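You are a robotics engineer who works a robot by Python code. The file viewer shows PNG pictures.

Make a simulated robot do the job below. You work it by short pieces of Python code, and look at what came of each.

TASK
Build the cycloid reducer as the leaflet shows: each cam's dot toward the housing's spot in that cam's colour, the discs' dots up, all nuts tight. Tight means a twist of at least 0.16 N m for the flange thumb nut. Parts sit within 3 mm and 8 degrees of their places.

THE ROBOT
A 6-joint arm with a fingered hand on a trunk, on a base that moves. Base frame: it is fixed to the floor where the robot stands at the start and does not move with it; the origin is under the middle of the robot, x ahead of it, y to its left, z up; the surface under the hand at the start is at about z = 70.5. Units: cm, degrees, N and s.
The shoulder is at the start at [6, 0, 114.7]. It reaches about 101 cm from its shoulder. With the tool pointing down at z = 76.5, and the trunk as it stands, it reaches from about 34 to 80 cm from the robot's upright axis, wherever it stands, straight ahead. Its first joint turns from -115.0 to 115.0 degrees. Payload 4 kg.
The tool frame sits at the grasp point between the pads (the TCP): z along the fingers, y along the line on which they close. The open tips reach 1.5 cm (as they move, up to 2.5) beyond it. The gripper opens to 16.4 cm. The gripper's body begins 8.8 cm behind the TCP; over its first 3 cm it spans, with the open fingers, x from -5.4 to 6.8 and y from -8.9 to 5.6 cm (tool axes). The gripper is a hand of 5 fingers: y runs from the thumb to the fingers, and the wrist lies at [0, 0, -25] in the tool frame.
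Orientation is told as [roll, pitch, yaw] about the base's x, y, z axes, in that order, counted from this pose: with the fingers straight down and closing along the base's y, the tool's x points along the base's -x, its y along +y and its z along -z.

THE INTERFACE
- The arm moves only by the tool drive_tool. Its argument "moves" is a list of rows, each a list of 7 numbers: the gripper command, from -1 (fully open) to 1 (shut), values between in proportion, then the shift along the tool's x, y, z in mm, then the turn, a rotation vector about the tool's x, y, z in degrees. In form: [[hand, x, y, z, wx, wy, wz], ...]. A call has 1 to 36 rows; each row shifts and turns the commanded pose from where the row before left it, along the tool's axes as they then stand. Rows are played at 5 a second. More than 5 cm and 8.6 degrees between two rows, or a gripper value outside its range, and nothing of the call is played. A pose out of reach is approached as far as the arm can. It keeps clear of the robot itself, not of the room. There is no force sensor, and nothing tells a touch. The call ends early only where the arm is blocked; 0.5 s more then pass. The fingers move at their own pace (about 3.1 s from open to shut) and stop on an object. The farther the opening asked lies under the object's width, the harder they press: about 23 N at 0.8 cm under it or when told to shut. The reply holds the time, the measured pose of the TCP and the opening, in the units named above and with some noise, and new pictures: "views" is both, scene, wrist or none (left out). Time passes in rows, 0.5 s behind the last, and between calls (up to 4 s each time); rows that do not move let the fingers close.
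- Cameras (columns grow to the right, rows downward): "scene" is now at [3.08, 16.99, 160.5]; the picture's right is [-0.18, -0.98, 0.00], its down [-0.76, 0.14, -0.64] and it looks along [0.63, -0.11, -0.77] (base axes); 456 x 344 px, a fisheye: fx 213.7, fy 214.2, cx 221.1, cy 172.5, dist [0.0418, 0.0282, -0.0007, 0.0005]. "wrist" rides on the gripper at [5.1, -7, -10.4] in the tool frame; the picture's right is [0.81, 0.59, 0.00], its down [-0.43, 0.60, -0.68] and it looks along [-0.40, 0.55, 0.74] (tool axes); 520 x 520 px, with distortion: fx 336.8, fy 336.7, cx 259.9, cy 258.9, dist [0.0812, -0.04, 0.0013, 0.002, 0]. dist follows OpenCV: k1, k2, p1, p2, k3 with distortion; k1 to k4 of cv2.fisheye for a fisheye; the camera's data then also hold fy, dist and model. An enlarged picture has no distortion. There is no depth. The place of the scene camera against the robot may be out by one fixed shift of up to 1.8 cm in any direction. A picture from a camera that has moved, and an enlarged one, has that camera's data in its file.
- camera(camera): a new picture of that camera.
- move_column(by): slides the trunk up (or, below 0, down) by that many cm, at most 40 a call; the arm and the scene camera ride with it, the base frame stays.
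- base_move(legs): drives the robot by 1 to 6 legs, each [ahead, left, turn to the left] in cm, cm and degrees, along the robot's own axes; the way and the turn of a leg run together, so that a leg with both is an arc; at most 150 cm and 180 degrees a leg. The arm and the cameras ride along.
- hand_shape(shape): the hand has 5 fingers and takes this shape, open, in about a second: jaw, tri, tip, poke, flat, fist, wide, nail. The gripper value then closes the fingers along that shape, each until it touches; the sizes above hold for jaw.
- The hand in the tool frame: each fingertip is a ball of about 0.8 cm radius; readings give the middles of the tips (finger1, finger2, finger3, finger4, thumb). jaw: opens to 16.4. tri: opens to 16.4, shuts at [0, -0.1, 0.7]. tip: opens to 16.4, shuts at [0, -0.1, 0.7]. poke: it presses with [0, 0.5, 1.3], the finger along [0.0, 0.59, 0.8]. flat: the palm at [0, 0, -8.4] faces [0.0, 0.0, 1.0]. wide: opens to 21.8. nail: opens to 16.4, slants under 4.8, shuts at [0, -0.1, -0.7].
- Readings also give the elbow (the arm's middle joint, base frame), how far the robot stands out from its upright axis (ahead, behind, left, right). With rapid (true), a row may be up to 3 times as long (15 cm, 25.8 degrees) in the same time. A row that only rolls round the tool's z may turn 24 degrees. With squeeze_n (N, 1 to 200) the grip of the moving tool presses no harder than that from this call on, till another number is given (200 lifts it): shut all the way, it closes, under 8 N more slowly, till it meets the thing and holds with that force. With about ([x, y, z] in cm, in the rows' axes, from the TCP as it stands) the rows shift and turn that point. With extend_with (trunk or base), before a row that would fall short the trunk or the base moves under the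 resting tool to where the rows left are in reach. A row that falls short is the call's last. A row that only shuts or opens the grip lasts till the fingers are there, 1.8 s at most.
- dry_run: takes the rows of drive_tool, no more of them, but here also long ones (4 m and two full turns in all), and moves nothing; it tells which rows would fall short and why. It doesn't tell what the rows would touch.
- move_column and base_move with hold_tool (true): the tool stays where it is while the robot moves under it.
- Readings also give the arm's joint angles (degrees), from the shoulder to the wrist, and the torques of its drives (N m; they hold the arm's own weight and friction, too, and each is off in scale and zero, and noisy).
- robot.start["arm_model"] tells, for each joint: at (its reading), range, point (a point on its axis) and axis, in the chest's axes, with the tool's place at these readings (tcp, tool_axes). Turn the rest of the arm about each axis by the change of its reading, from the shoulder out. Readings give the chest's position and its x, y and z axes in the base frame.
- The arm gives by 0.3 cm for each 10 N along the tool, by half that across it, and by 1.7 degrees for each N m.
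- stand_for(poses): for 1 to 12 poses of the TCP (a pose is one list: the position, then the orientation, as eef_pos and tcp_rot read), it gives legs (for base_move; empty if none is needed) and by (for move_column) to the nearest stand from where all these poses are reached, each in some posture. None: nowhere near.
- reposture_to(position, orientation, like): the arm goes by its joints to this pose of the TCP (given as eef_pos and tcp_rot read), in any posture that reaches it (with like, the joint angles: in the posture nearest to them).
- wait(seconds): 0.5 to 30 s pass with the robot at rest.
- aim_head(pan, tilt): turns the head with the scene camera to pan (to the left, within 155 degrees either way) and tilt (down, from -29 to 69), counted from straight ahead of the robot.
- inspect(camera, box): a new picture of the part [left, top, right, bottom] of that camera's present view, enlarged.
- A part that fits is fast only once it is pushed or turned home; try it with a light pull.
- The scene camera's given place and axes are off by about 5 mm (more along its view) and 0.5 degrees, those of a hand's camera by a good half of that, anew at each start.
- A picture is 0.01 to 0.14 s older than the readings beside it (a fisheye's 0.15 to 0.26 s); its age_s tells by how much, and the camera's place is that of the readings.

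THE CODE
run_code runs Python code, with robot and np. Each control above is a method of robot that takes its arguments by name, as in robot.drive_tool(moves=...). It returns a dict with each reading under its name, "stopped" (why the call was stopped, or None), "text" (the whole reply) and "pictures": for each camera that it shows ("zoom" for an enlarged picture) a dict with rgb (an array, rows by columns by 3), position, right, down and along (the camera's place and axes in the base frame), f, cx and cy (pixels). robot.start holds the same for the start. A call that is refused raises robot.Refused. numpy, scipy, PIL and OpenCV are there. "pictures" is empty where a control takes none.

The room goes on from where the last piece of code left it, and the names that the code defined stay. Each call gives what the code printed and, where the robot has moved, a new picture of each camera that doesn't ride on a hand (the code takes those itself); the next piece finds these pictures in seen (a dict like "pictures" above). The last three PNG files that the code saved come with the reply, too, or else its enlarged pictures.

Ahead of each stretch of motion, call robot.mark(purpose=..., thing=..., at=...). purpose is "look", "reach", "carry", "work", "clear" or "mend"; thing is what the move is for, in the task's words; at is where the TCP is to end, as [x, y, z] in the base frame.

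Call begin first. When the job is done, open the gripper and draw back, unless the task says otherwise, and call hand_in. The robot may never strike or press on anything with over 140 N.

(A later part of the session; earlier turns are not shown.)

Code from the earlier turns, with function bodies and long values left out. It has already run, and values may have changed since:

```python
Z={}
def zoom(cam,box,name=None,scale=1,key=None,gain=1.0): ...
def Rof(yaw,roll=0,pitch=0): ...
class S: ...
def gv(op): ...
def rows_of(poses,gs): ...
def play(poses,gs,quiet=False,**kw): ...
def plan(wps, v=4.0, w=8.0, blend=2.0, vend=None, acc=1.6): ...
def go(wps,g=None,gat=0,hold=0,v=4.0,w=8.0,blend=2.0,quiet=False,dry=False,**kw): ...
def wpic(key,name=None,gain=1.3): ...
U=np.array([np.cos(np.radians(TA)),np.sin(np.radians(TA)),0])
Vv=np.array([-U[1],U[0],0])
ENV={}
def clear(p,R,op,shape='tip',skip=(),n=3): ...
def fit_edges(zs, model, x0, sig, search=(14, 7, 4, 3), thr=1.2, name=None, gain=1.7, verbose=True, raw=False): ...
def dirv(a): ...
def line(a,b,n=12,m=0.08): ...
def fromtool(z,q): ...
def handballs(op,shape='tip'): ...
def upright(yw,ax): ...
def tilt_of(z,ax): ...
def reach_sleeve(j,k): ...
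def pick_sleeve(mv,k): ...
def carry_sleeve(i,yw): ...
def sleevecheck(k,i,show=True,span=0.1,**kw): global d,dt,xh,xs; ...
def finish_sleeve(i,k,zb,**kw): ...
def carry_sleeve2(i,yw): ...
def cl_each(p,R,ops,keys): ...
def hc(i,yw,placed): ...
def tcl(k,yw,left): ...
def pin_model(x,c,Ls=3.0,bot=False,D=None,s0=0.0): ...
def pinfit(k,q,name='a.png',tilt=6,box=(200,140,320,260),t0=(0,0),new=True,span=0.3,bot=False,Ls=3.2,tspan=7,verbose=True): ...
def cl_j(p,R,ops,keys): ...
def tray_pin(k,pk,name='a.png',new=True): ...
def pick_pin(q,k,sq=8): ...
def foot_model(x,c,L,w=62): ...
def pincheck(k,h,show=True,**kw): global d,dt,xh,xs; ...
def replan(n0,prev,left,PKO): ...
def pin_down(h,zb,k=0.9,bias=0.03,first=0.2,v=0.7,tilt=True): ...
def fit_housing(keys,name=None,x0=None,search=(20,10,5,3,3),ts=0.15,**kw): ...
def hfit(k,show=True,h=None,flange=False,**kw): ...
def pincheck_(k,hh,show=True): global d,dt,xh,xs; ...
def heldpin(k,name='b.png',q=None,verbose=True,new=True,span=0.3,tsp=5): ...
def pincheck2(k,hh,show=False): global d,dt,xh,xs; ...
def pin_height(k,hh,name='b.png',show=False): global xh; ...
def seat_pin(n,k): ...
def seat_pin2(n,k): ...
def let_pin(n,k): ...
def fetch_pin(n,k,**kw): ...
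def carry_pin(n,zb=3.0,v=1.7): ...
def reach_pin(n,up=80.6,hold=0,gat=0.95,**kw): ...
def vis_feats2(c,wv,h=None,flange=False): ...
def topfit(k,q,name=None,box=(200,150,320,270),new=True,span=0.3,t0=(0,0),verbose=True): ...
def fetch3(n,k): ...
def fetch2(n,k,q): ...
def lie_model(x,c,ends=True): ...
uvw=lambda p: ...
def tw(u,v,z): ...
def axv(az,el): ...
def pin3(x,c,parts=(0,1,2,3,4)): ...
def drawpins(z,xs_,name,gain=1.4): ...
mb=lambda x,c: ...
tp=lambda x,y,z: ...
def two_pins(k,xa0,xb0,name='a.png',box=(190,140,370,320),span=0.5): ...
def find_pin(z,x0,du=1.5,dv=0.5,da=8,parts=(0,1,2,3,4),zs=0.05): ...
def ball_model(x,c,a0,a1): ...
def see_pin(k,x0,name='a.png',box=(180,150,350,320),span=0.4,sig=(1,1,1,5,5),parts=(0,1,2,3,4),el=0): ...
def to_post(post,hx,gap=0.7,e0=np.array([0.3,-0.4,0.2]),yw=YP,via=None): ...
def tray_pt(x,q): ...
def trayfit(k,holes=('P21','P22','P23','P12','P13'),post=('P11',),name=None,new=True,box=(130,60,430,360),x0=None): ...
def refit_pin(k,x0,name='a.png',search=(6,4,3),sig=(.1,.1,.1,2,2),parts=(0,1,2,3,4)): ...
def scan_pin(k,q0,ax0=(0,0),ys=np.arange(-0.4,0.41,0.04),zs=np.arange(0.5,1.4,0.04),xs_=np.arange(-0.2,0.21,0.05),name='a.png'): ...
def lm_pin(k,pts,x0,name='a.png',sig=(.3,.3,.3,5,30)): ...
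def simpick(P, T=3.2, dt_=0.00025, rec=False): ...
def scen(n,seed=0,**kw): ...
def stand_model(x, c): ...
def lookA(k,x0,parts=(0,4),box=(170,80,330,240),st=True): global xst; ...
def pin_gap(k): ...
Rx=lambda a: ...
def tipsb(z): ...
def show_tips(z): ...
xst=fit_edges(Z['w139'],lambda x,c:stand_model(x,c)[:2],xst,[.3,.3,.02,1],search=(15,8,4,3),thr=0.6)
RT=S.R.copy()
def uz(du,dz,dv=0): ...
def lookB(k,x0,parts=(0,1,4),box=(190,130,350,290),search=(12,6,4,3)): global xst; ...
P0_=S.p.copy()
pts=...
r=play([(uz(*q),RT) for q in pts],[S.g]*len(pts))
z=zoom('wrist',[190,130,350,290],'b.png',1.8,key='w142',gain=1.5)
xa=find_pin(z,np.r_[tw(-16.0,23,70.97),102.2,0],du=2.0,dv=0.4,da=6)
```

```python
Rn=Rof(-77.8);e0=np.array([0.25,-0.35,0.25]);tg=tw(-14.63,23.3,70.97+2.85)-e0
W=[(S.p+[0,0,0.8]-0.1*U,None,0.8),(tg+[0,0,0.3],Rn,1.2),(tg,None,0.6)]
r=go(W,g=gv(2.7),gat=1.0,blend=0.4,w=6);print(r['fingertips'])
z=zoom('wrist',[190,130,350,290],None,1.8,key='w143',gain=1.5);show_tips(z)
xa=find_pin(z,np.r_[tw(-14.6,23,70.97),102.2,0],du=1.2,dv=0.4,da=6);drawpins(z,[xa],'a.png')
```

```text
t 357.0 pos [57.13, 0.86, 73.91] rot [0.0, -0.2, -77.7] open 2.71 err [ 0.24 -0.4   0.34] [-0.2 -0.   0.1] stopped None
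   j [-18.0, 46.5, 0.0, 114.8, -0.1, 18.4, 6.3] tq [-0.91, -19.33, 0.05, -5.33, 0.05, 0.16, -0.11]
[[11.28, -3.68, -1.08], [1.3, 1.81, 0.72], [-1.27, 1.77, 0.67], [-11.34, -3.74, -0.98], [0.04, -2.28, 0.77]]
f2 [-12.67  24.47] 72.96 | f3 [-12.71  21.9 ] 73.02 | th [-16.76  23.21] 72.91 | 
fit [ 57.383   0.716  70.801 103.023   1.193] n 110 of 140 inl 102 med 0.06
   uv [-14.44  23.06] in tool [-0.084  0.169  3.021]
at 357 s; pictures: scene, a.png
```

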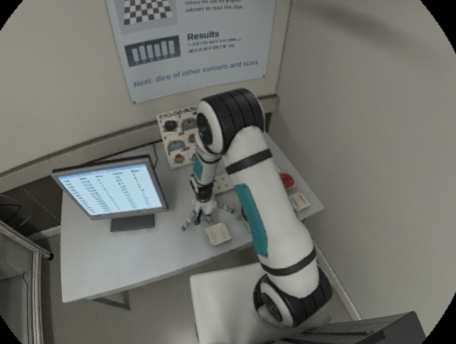

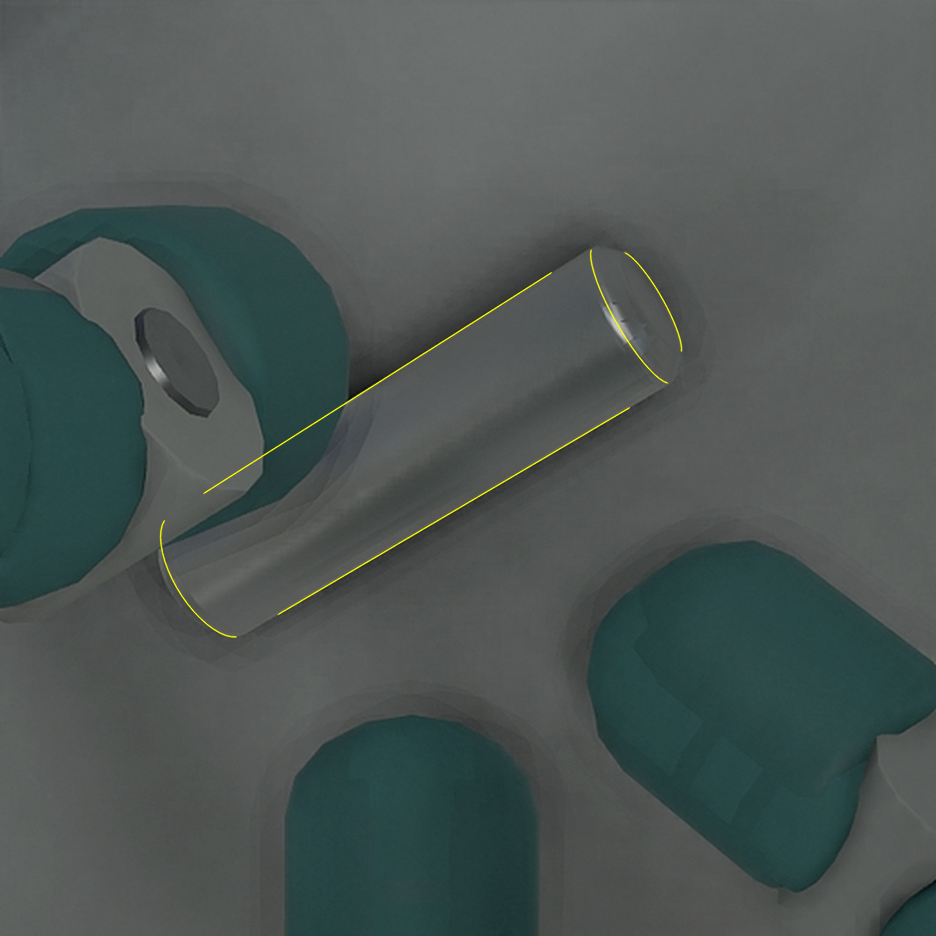

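```python
PT0,RT=S.p.copy(),S.R.copy()
r=go([(tp(0.25,0.05,0.6),None,0.8),(tp(0.25,0.05,1.85),None,0.6)],blend=0.2);print(r['fingertips'])
xa=see_pin('w144',np.r_[xa[:2],70.92,xa[3],0],box=(190,140,350,300),span=0.3,sig=(1,1,0.1,5,0.5))
```

```text
t 358.3 pos [57.14, 1.26, 72.13] rot [0.0, -0.2, -77.7] open 2.72 err [ 0.25 -0.26  0.41] [-0.2 -0.   0.1] stopped None
   j [-18.5, 49.4, 0.0, 113.1, -0.1, 17.2, 6.8] tq [-1.6, -19.22, 0.2, -5.19, -0.05, 0.05, -0.02]
[[11.28, -3.68, -1.08], [1.3, 1.81, 0.72], [-1.27, 1.77, 0.67], [-11.34, -3.74, -0.98], [0.04, -2.28, 0.77]]
fit [ 57.298   0.805  70.861 102.415   0.209] n 131 of 140 inl 121 med 0.08
   uv [-14.5   23.16] in tool [-0.487 -0.001  1.215] axis [ 1.    -0.005 -0.007]
at 358 s; pictures: scene, a.png
```

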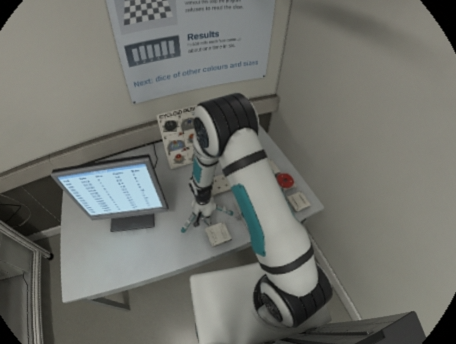

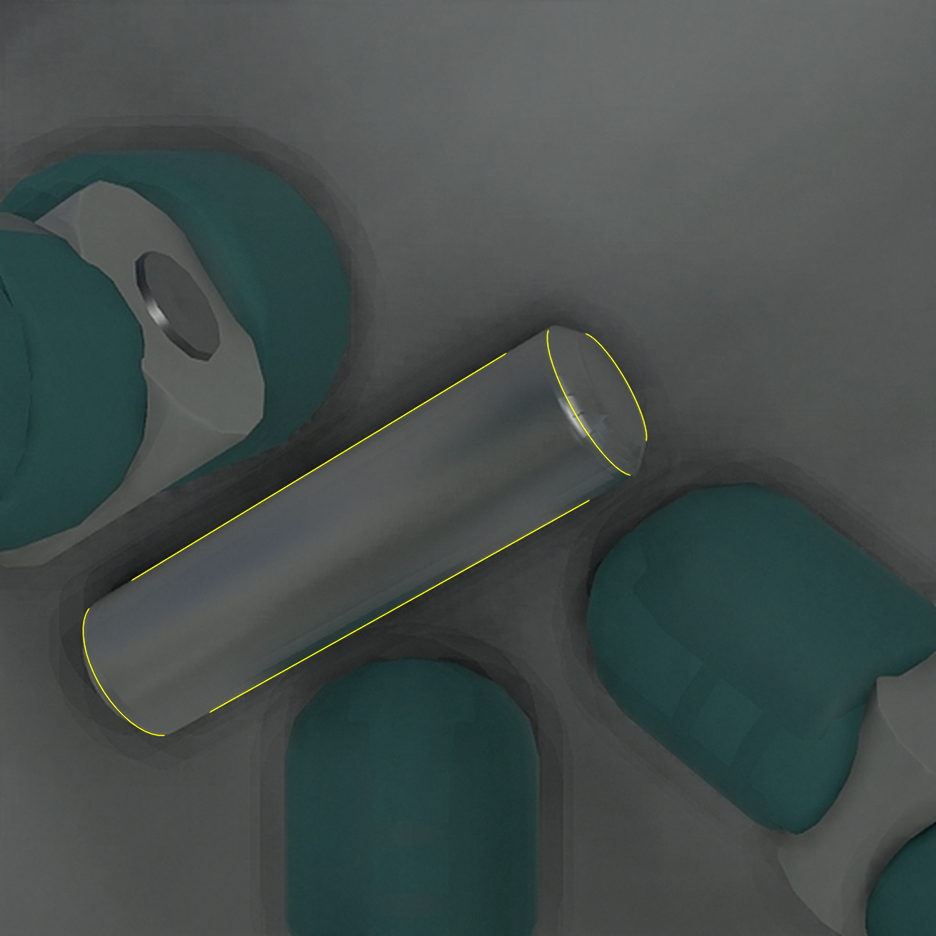

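```python
PT0,RT=S.p.copy(),S.R.copy()
r=play([(tp(-0.1,0,0.15),RT),(tp(-0.15,0,0.25),RT)]+[(tp(-0.15,0,0.27),RT)]*4,[S.g]*2+[1.0]*4,squeeze_n=15);print(r['fingertips'])
xa=see_pin('w145',xa,box=(190,140,350,300),span=0.3,sig=(1,1,0.1,5,0.5))
```

```text
t 359.9 pos [57.27, 1.12, 71.95] rot [0.1, -0.1, -77.7] open 1.1 err [ 0.35 -0.25  0.5 ] [-0.1 -0.1  0.1] stopped None
   j [-18.2, 49.6, 0.0, 113.0, 0.0, 17.2, 6.4] tq [-0.72, -17.84, 0.2, -4.08, -0.07, 0.16, -0.03]
[[10.87, -3.6, -0.75], [0.73, 1.01, 0.65], [-0.54, 1.01, 0.57], [-11.03, -3.62, -0.82], [0.02, -1.18, 0.66]]
fit [ 57.254   0.674  70.865 101.816   0.297] n 45 of 140 inl 33 med 0.46
   uv [-14.57  23.04] in tool [-0.299 -0.136  1.1  ] axis [ 1.     0.006 -0.011]
at 360 s; pictures: scene, a.png
```

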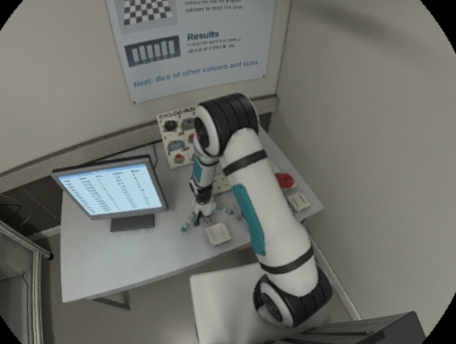

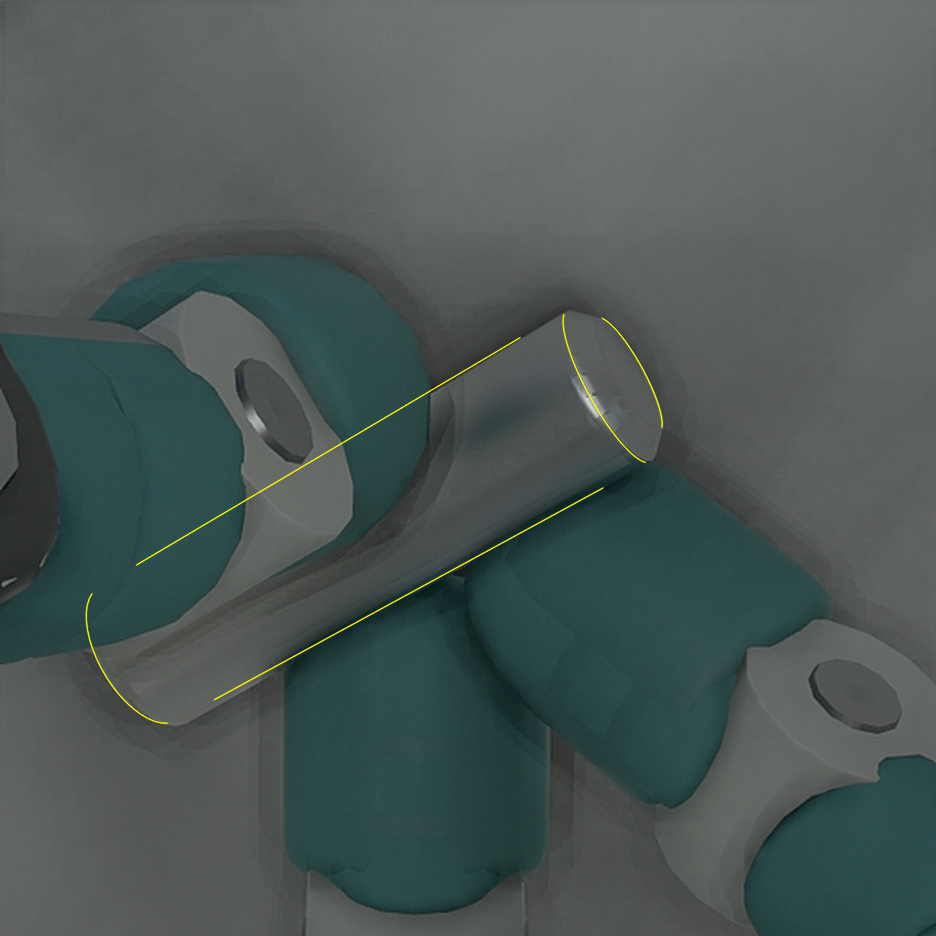

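```python
Rn=Rof(-167.8);hq=np.array([-0.3,-0.08,1.15]);e0=np.array([0.2,-0.35,0.3])
tg=tw(-20.3,21.95,72.6+0.65)-Rn@hq-e0
robot.mark(purpose='mend',thing='ring pin',at=list(tg+e0-[0,0,0.65]))
a=S.p.copy()
W=[(a+[0,0,1.4],None,0.6),(a+[0,0,2.7]-0.6*U,Rof(-90),0.9),(tg+[0,0,0.15],Rn,0.9),(tg,None,0.4)]
poses,ss=plan(W,4,8,0.5);print(len(poses),[clear(p+e0,R,0.8,'held',n=1)[0] for p,R in poses[3::2]])
r=go(W,blend=0.5,w=8);print(r['fingertips'])
z=zoom('wrist',[170,110,370,310],'b.png',1.8,key='w146',gain=1.5)
xa=see_pin('w146p',np.r_[fromtool(z,hq),12.2,0],box=(190,140,350,300),span=0.3,sig=(1,1,0.1,5,3))
```

```text
15 [(1.49, 'bstand', 'f4'), (1.1, 'bstand', 'f4'), (0.82, 'rail2', 'f4'), (0.65, 'rail2', 'f4'), (1.0, 'bstand', 'th'), (0.91, 'bstand', 'f3')]
t 363.4 pos [52.29, -1.52, 74.32] rot [0.0, 0.2, -167.7] open 1.06 err [ 0.29 -0.25  0.22] [ 0.  -0.2  0.1] stopped None
   j [-16.9, 42.6, 0.0, 124.5, 0.1, 12.5, 95.1] tq [-1.7, -17.75, 0.26, -4.43, -0.05, 0.08, -0.08]
[[9.02, -2.9, 0.53], [0.73, 0.9, 0.6], [-0.68, 0.9, 0.54], [-8.97, -2.81, 0.53], [0.02, -1.18, 0.66]]
fit [51.64  -1.65  72.469  7.926 -5.699] n 66 of 140 inl 44 med 0.49
   uv [-20.55  21.96] in tool [-0.641 -0.189  1.879] axis [0.992 0.073 0.1  ]
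at 363 s; pictures: scene, b.png, a.png
```

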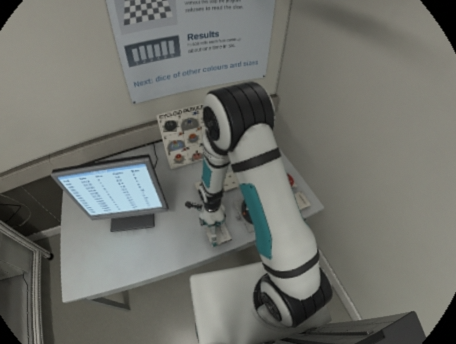

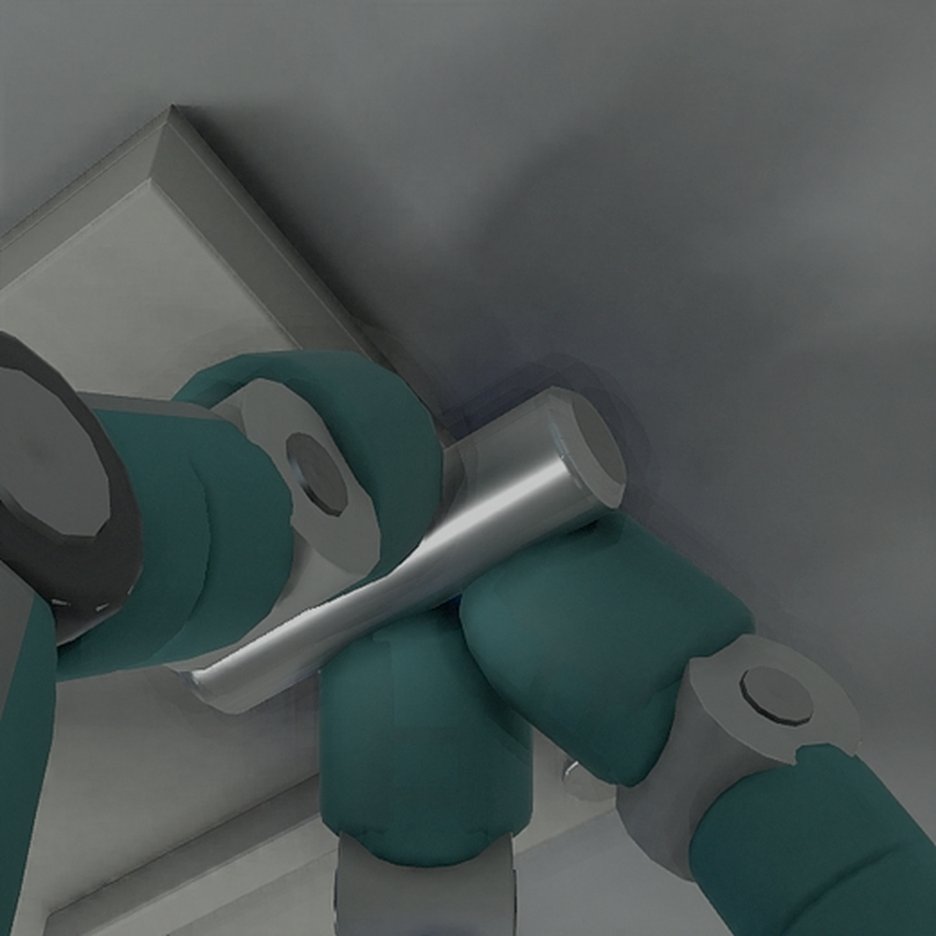

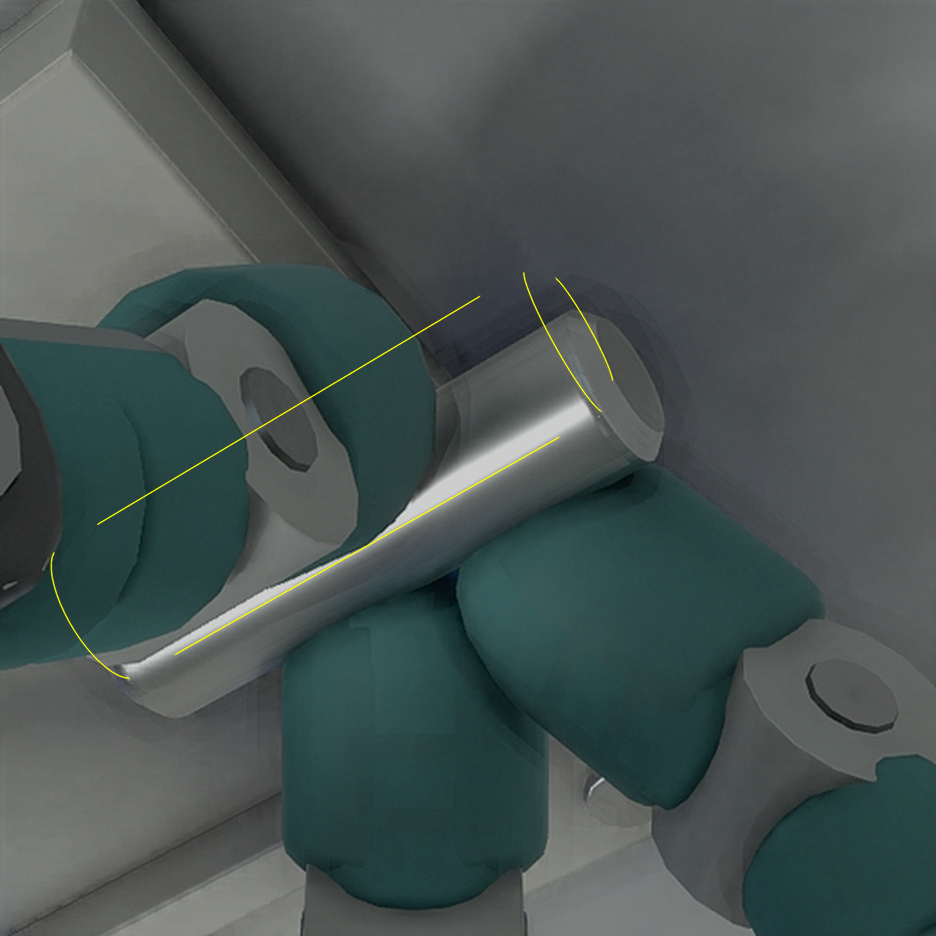

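```python
def stand2(x,c):
    o=tw(x[0],x[1],x[2]);a=dirv(x[3]);b=dirv(x[3]+90);P=lambda u,v,h:o+u*a+v*b+[0,0,h]
    return [line(P(-0.03,-0.1,-0.03),P(-0.03,-2.3,-0.03),30),line(P(-0.1,-0.03,-0.03),P(-2.0,-0.03,-0.03),30),line(P(0,0,-0.1),P(0,0,-1.5),16),line(P(-0.1,0,-1.6),P(-2.5,0,-1.6),20),line(P(0,-0.1,-1.6),P(0,-3,-1.6),20),line(P(-2.5,-6.5,0.5),P(-6,-6.5,0.5),20)]
xst=fit_edges(Z['w146'],stand2,[-19.92,25.6,72.0,12.2],[.3,.3,.05,1],search=(15,8,4,3),thr=0.6,name='b.png')
z=Z['w146p'];xa=np.r_[fromtool(z,[-0.3,-0.136,1.1]),12.2,0]
xa=refit_pin('w146p',xa,name='a.png',search=(4,3),sig=(.05,.05,.03,1,1),parts=(0,1,2,3,4))
print('pin',uvw(xa[:3]),xa[2].round(2),'overhang',(uvw(xa[:3])[0]+2.3-xst[0]).round(2),'v from corner',(uvw(xa[:3])[1]-xst[1]).round(2),'gap',(xa[2]-0.597-xst[2]).round(2))
```

```text
fit [-19.882  25.6    72.063  12.358] n 112 of 136 inl 85 med 0.23
fit [52.006 -1.655 73.223 11.973  1.122] n 60 of 140 inl 48 med 0.13
   in tool [-0.283 -0.109  1.125] axis [ 1.     0.002 -0.019]
pin [-20.19  21.88] 73.22 overhang 1.99 v from corner -3.72 gap 0.56
at 363 s; pictures: b.png, a.png
```

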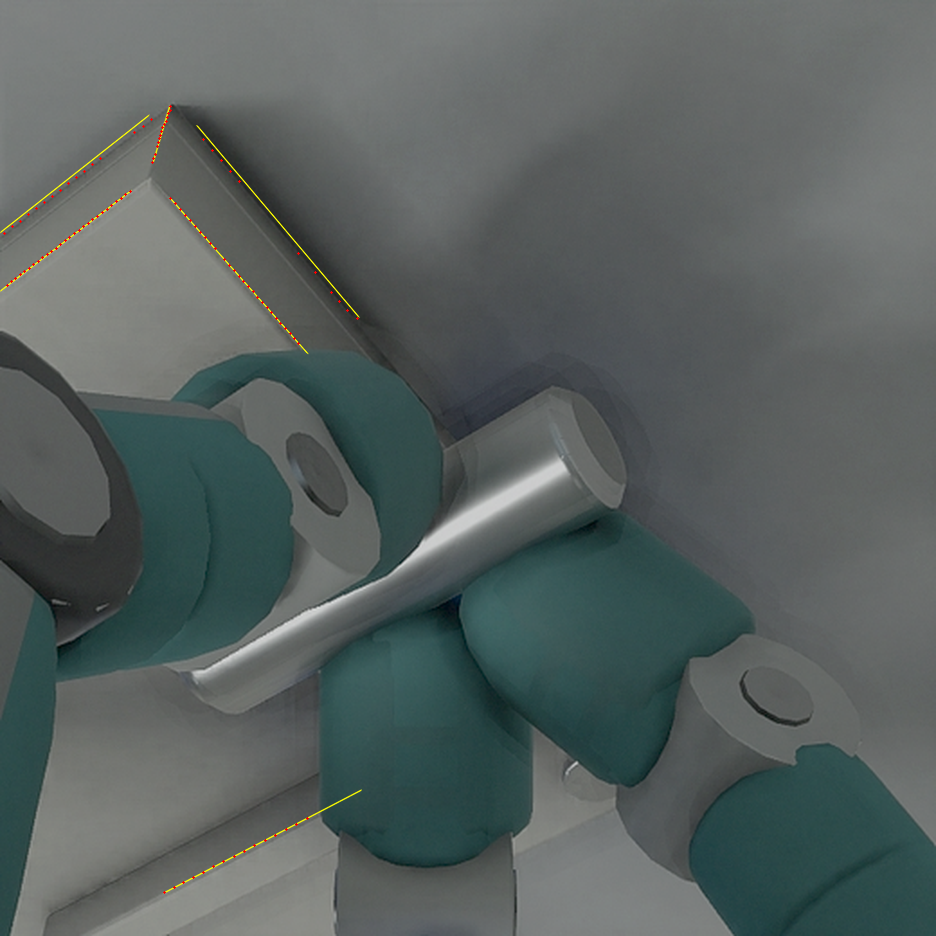

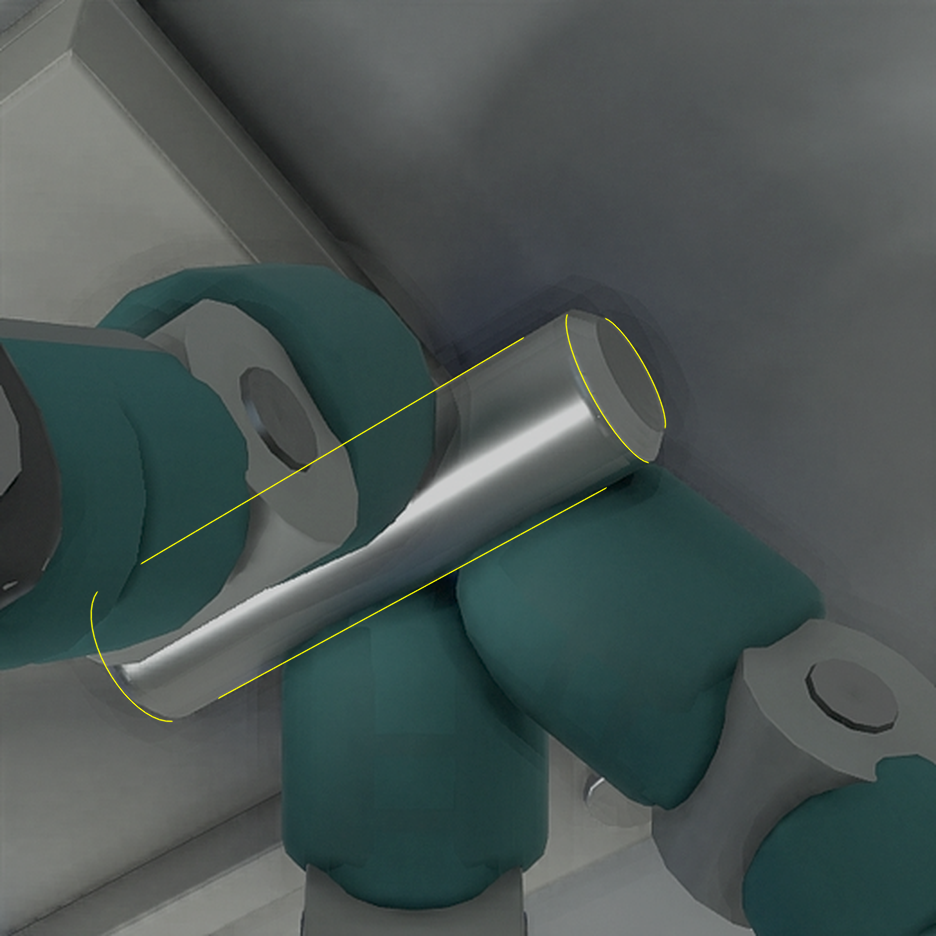

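```python
P0_=S.p.copy();RT=S.R.copy()
r=play([(uz(-0.15,-0.15,0.05),RT),(uz(-0.2,-0.4,0.05),RT),(uz(-0.2,-0.62,0.05),RT)],[S.g]*3);print(r['fingertips'])
def setcheck(k,hq):
    global xst
    z=zoom('wrist',[170,110,370,310],None,1.8,key=k,gain=1.5)
    xst=fit_edges(z,lambda x,c:[stand2(x,c)[i] for i in(0,1,2,5)],xst,[.3,.3,.05,1],search=(15,8,4,3),thr=0.6,name='b.png')
    x=refit_pin(k,np.r_[fromtool(z,hq),12.2,0],name='a.png',search=(4,3),sig=(.05,.05,.03,1,1))
    print('pin',uvw(x[:3]),x[2].round(2),'overhang',(uvw(x[:3])[0]+2.3-xst[0]).round(2),'v from corner',(uvw(x[:3])[1]-xst[1]).round(2),'gap',(x[2]-0.597-xst[2]).round(2));return x
xa=setcheck('w147',[-0.283,-0.11,1.125])
```

```text
t 364.4 pos [51.91, -1.68, 73.85] rot [0.0, 0.1, -167.8] open 1.06 err [ 0.12 -0.41  0.37] [ 0.  -0.1  0. ] stopped None
   j [-17.0, 43.3, 0.0, 124.6, 0.1, 11.8, 95.0] tq [-0.93, -18.12, 0.16, -4.13, 0.12, -0.02, -0.15]
[[9.02, -2.9, 0.53], [0.73, 0.9, 0.6], [-0.68, 0.9, 0.54], [-8.97, -2.81, 0.53], [0.02, -1.18, 0.66]]
fit [-19.845  25.605  72.028  12.252] n 82 of 96 inl 78 med 0.11
fit [51.762 -1.666 72.565 12.286  0.282] n 61 of 140 inl 51 med 0.17
   in tool [-0.293 -0.126  1.177] axis [ 1.    -0.001 -0.006]
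pin [-20.43  21.92] 72.57 overhang 1.72 v from corner -3.68 gap -0.06
at 364 s; pictures: scene, b.png, a.png
```

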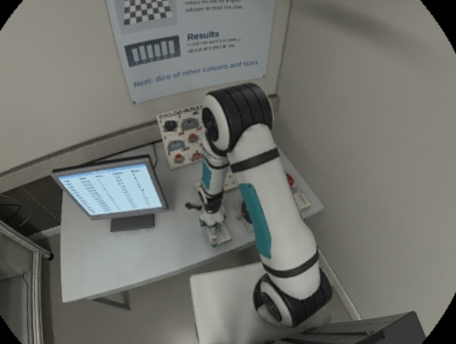

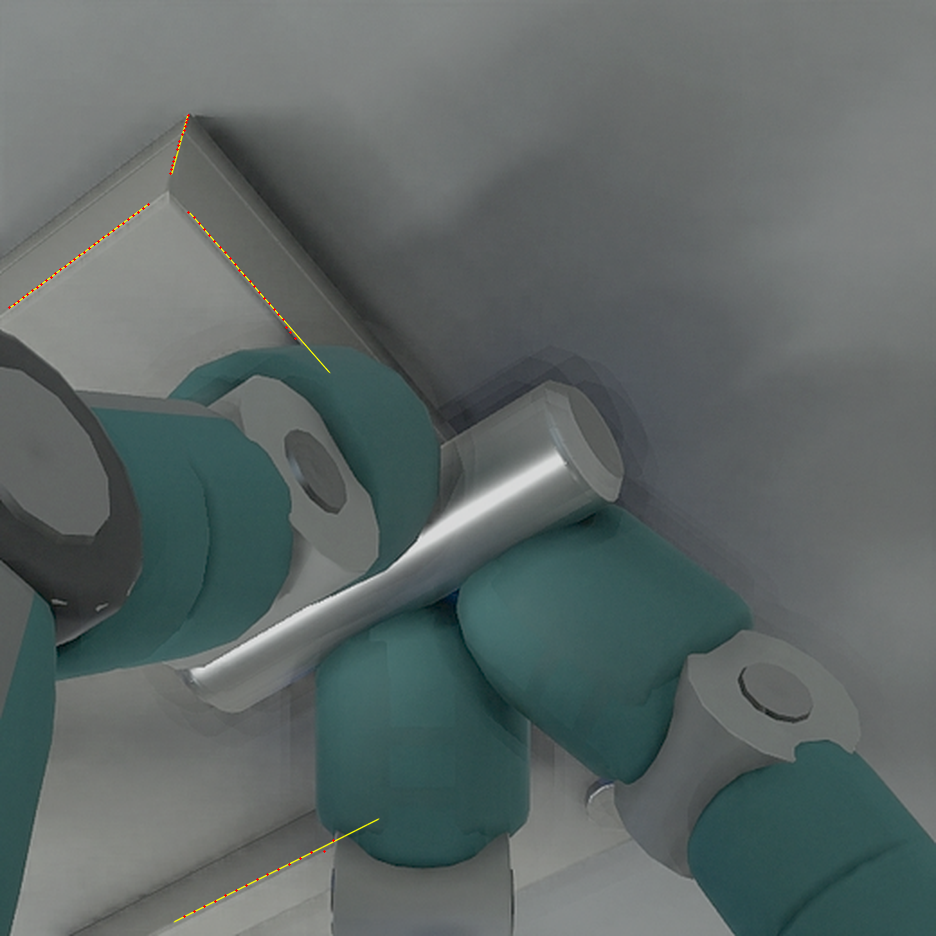

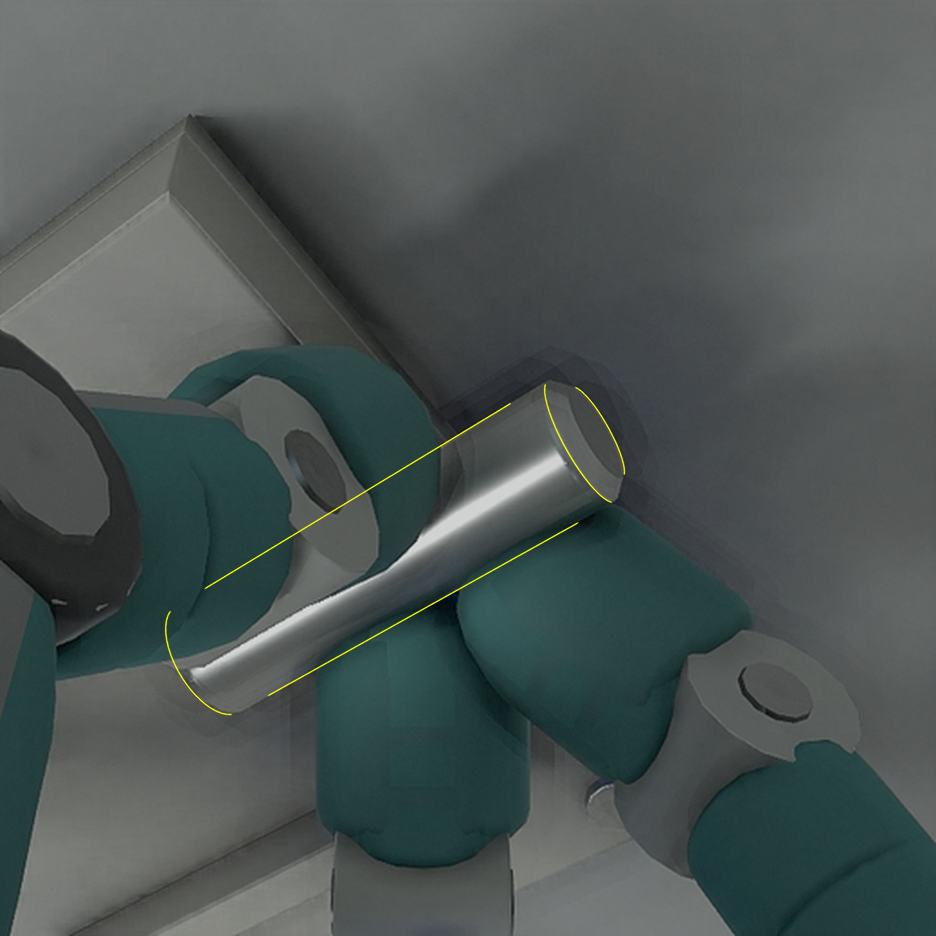

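```python
P0_=S.p.copy();RT=S.R.copy()
r=play([(uz(0.2,-0.02),RT),(uz(0.2,-0.06),RT),(uz(0.2,-0.06),RT)],[1.0,1.0,gv(2.0)],squeeze_n=15);print(r['fingertips'])
xa=setcheck('w148',[-0.283,-0.05,1.125])
```

```text
t 366.3 pos [52.11, -1.54, 73.69] rot [0.0, 0.1, -167.8] open 1.98 err [ 0.12 -0.32  0.27] [ 0.  -0.1  0. ] stopped None
   j [-17.0, 43.5, 0.0, 124.2, 0.1, 11.9, 95.1] tq [-1.15, -18.31, 0.33, -4.08, 0.04, -0.03, -0.1]
[[10.5, -3.32, -0.28], [1.05, 1.41, 0.76], [-1.1, 1.39, 0.6], [-10.5, -3.42, -0.37], [-0.02, -1.77, 0.6]]
fit [-19.817  25.685  72.153  12.203] n 69 of 96 inl 69 med 0.16
fit [51.978 -1.526 72.711 12.868  0.1  ] n 80 of 140 inl 48 med 0.76
   in tool [-0.277 -0.09   1.126] axis [ 1.    -0.013 -0.001]
pin [-20.19  22.01] 72.71 overhang 1.93 v from corner -3.67 gap -0.04
at 366 s; pictures: scene, b.png, a.png
```

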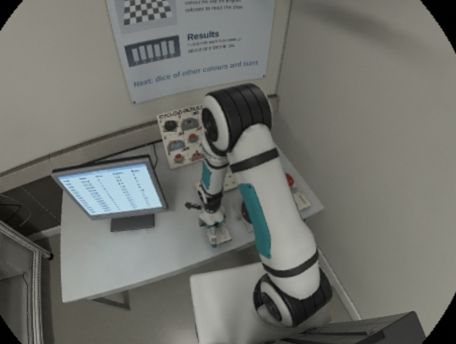

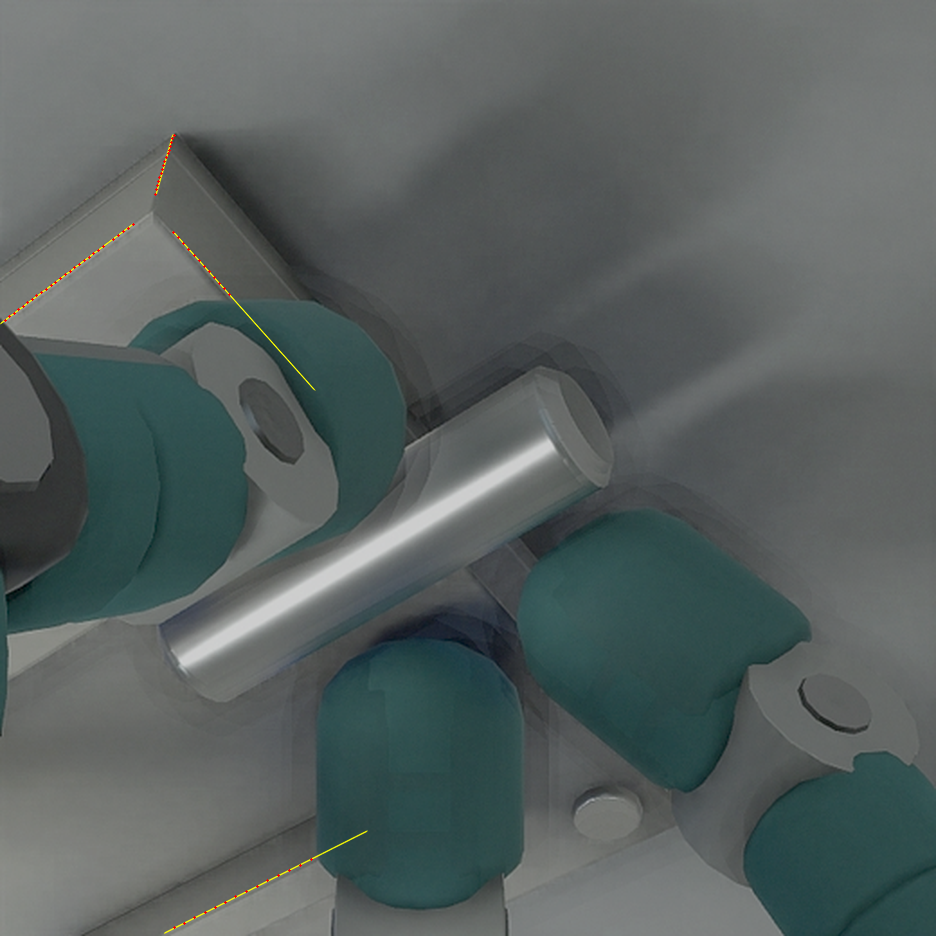

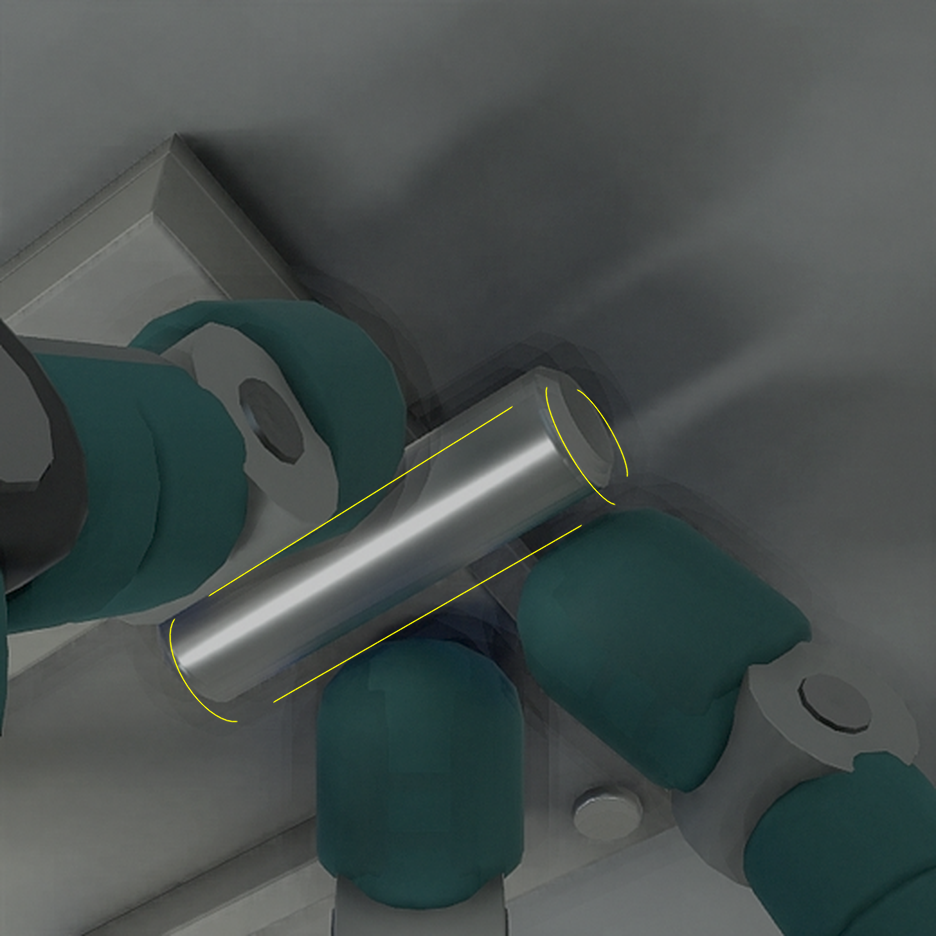

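```python
xa=refit_pin('w148',np.r_[tw(-20.2,22.2,72.7),12.2,0],name='a.png',search=(8,4,3),sig=(.2,.2,.03,2,0.3));print(uvw(xa[:3]))
def tilt_pose(back,hz,v,beta=45,op=3.0,az=12.2,wall=-19.88):
    Rn=Rof(az-90)@Rx(beta);FM=np.array([0,(op/2+0.8)*0.809+0.12,0.82])
    return tw(wall+back,v,72.6-hz)-Rn@FM,Rn
for b in (45,48):
    tg,Rn=tilt_pose(1.45,0.9,22.1,b)
    print(b,robot.dry_run(moves=rows_of([(S.p+[0,0,2.5],S.R),(tg+[0,0,1],Rof(-100)@Rx(30)),(tg,Rn),(tg+[0,0,3],Rn)],[0.5]*4))['text'])
    print(clear(tg,Rn,3.0,'tip',n=4))
nm,B=handballs(3.0,'tip');P=B[:,:3]@Rn.T+tg;print('table',(P[:,2]-B[:,3]).min()-70.4)
def ik(p,R,q0):
    ch=np.array(S.last['chest']['position'] if isinstance(S.last.get('chest'),dict) else 0)
    return ch
print([k for k in S.last.keys()])
```

```text
fit [51.902 -1.41  72.527 12.259  0.027] n 99 of 140 inl 84 med 0.13
   in tool [-0.328 -0.22   1.31 ] axis [ 1.    -0.003  0.   ]
[-20.24  22.14]
45 every row is in reach
fingertips at the last pose, as now bent (base frame): [[48.7, 8.3, 79.6], [53.3, -0.4, 75.5], [53.8, -2.5, 75.5], [53.2, -12.3, 79.6], [51.4, -1.9, 77.8]]
[(0.48, 'bstand', 'f3'), (1.57, 'rail1', 'th'), (2.09, 'rail2', 'f3'), (4.02, 'Q5', 'f4')]
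48 every row is in reach
fingertips at the last pose, as now bent (base frame): [[49.0, 8.3, 79.8], [53.3, -0.4, 75.5], [53.9, -2.5, 75.5], [53.4, -12.2, 79.8], [51.5, -1.9, 77.9]]
[(0.49, 'bstand', 'f3'), (1.7, 'rail1', 'th'), (2.1, 'rail2', 'f3'), (4.0, 'Q5', 'f4')]
table 0.5328266165993654
['stopped', 'text', 'time', 'eef_pos', 'tcp_rot', 'opening', 'shape', 'fingertips', 'joint angles', 'joint torques', 'elbow', "joints allow a turn about the tool's z of", 'trunk travel left (down, up)', 'robot x, y, heading', 'stands out', 'chest position', 'chest axes', 'head pan, tilt', 'pictures']
at 366 s; pictures: scene, a.png
```

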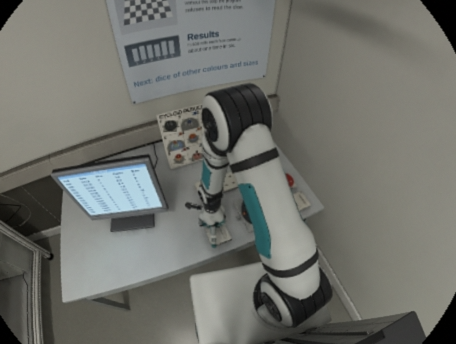

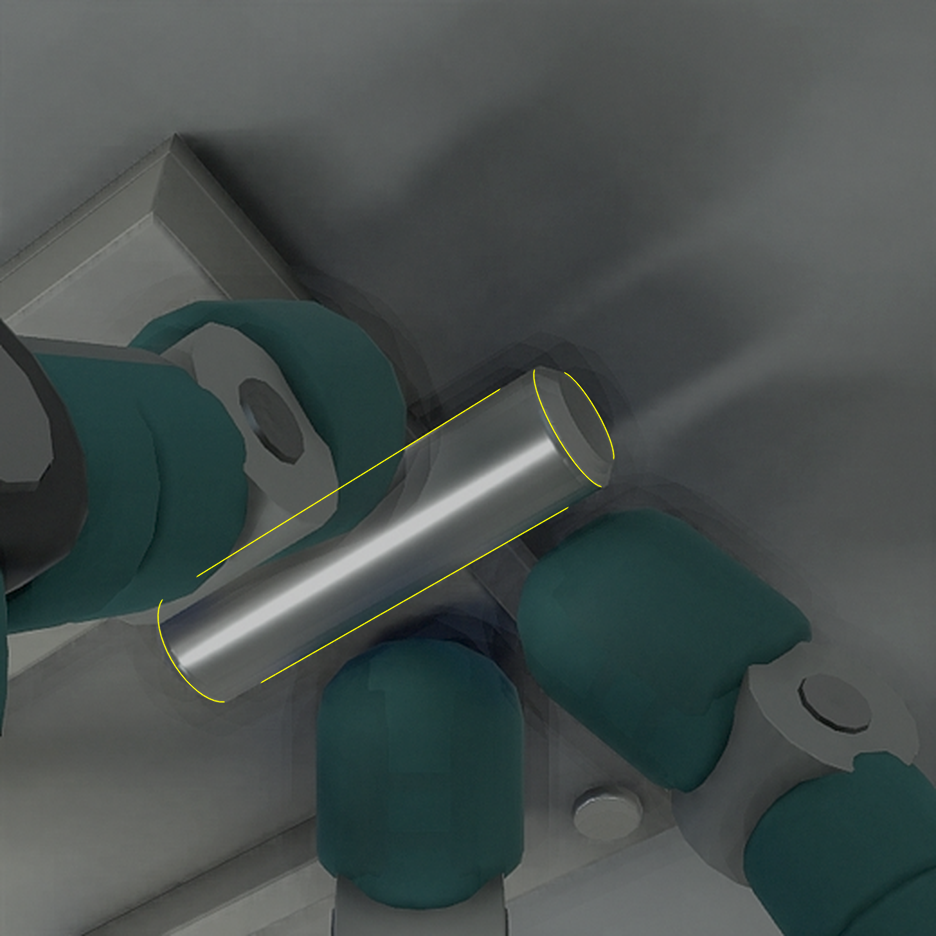

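```python
ENV['pinA']=('box',tw(-20.24,22.14,0)[:2],(2.3,0.45),73.15)
e0=np.array([0.15,-0.35,0.25]);tg,Rn=tilt_pose(3.3,0.75,22.14,45);tg=tg-e0
robot.mark(purpose='mend',thing='ring pin',at=list(tilt_pose(1.45,0.9,22.14)[0]))
a=S.p.copy()
W=[(a+[0,0,1.0]+0.08*Vv,None,0.7),(a+[0,0,2.6]+0.5*U,Rof(-160),1.5),(tg+[0,0,2.0]+0.6*U,Rof(-82)@Rx(38),2.0),(tg+[0,0,0.6]+0.3*U,Rn,1.0),(tg,None,0.6)]
poses,ss=plan(W,4,8,0.5);print(len(poses),[clear(p+e0,R,3.0,'tip',n=1)[0] for p,R in poses[2:]])
r=go(W,g=gv(3.0),gat=1.3,blend=0.5,w=8,squeeze_n=200);print(r['fingertips'])
wpic('w149f','b.png',1.6)
z=zoom('wrist',[190,130,350,290],'a.png',1.8,key='w149',gain=1.5);show_tips(z)
```

```text
17 [(1.8, 'pinA', 'f2'), (1.6, 'pinA', 'f2'), (1.42, 'pinA', 'f2'), (1.3, 'pinA', 'f2'), (1.26, 'pinA', 'f2'), (1.29, 'pinA', 'f2'), (1.35, 'pinA', 'f2'), (1.41, 'pinA', 'f2'), (1.35, 'pinA', 'f3'), (1.36, 'pinA', 'f3'), (1.43, 'pinA', 'f3'), (1.52, 'pinA', 'f3'), (1.17, 'pinA', 'f3'), (0.89, 'pinA', 'f2'), (0.69, 'pinA', 'f2')]
t 370.0 pos [54.77, -0.74, 73.82] rot [-44.9, 0.0, -77.9] open 3.05 err [ 0.24 -0.28  0.24] [ 0.  -0.1 -0.1] stopped None
   j [-15.4, 69.4, 0.0, 77.3, 2.7, 78.0, 2.2] tq [-0.84, -25.17, 0.28, -6.08, 0.04, 0.99, -0.07]
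[[11.23, -3.63, -1.01], [1.22, 1.78, 0.64], [-1.26, 1.79, 0.69], [-10.93, -3.62, -0.79], [-0.01, -2.32, 0.64]]
f2 [-16.36  23.26] 72.04 | f3 [-16.39  20.78] 72.02 | th [-19.26  22.05] 74.95 |
at 370 s; pictures: scene, b.png, a.png
```

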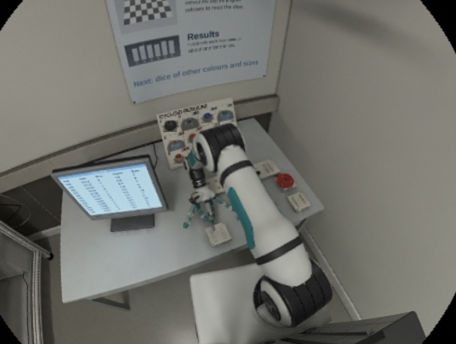

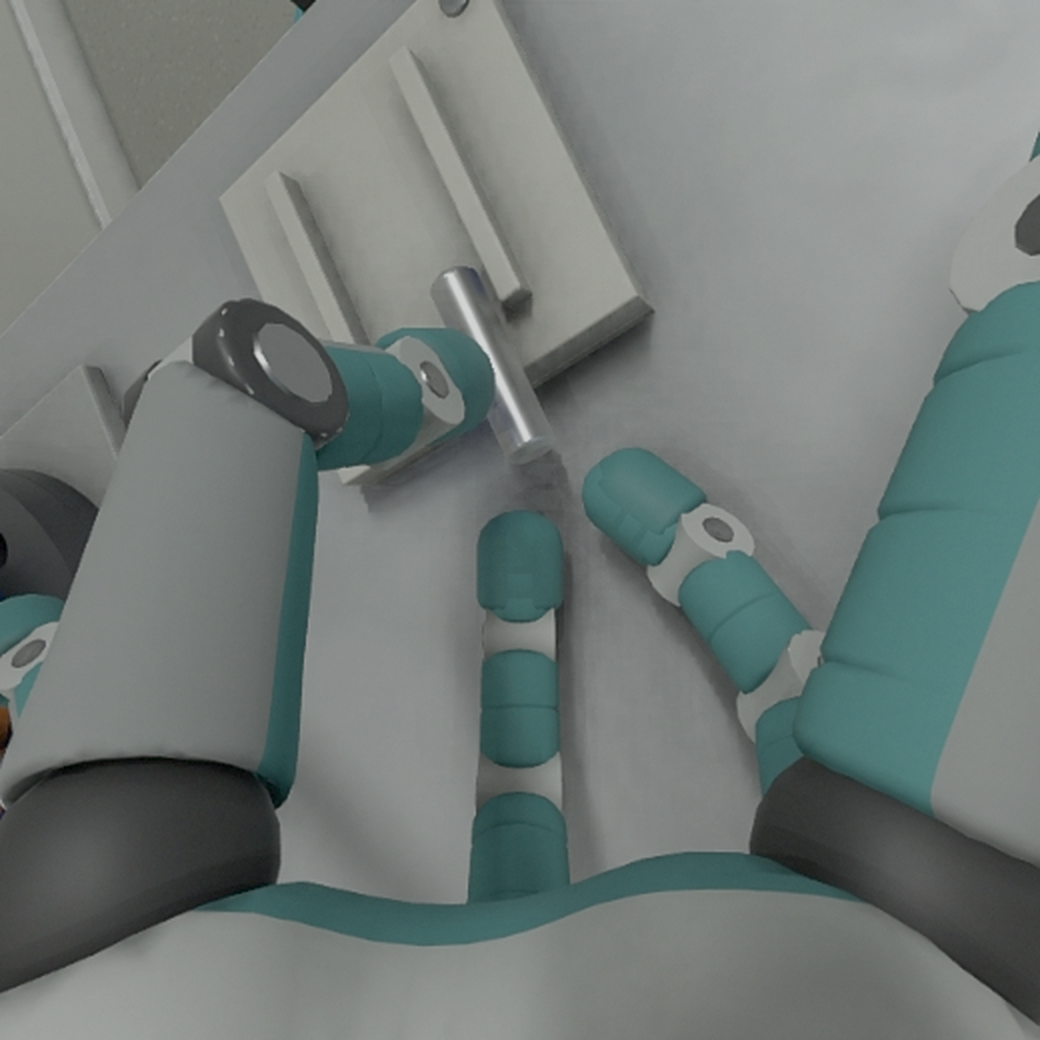

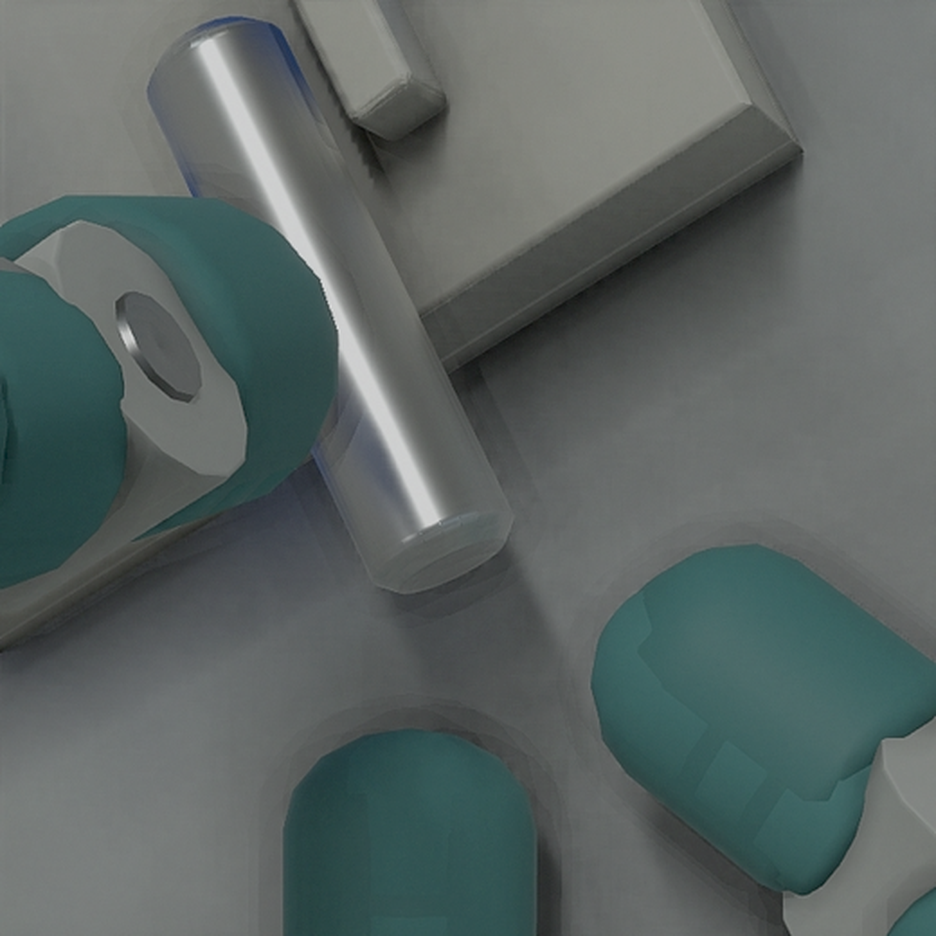

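```python
def tiltcheck(k,x0,new=True,search=(12,6,4,3),sig=(.3,.3,.1,2,0.5),box=(190,120,350,280)):
    global xst
    z=zoom('wrist',box,None,1.8,key=k) if new else Z[k];show_tips(z)
    xst=fit_edges(z,lambda x,c:[stand2(x,c)[i] for i in(0,1,2)],xst,[.3,.3,.05,1],search=(15,8,4,3),thr=0.6,name='b.png')
    x=refit_pin(k,x0,name='a.png',search=search,sig=sig)
    T=tipsb(z);m=(T[1]+T[2])/2;u=uvw(x[:3]);um=uvw(m)
    print('pin',u,x[2].round(2),'overhang',(u[0]+2.3-xst[0]).round(2),'| low pair: from wall',(um[0]-xst[0]).round(2),'side',(um[1]-u[1]).round(2),'below axis',(x[2]-m[2]).round(2));return x
xst=np.array([-19.88,25.6,72.0,12.2])
xa=tiltcheck('w149',np.r_[tw(-20.25,22.1,72.6),12.2,0],new=False)
```

```text
f2 [-16.36  23.26] 72.04 | f3 [-16.39  20.78] 72.02 | th [-19.26  22.05] 74.95 | 
fit [-19.909  25.627  71.999  11.622] n 56 of 76 inl 54 med 0.31
fit [51.86  -1.412 72.474 12.078 -0.003] n 97 of 140 inl 89 med 0.12
   in tool [ 0.116 -1.177  3.252] axis [-0.     0.708 -0.707]
pin [-20.28  22.15] 72.47 overhang 1.93 | low pair: from wall 3.54 side -0.13 below axis 0.45
at 370 s; pictures: b.png, a.png
```

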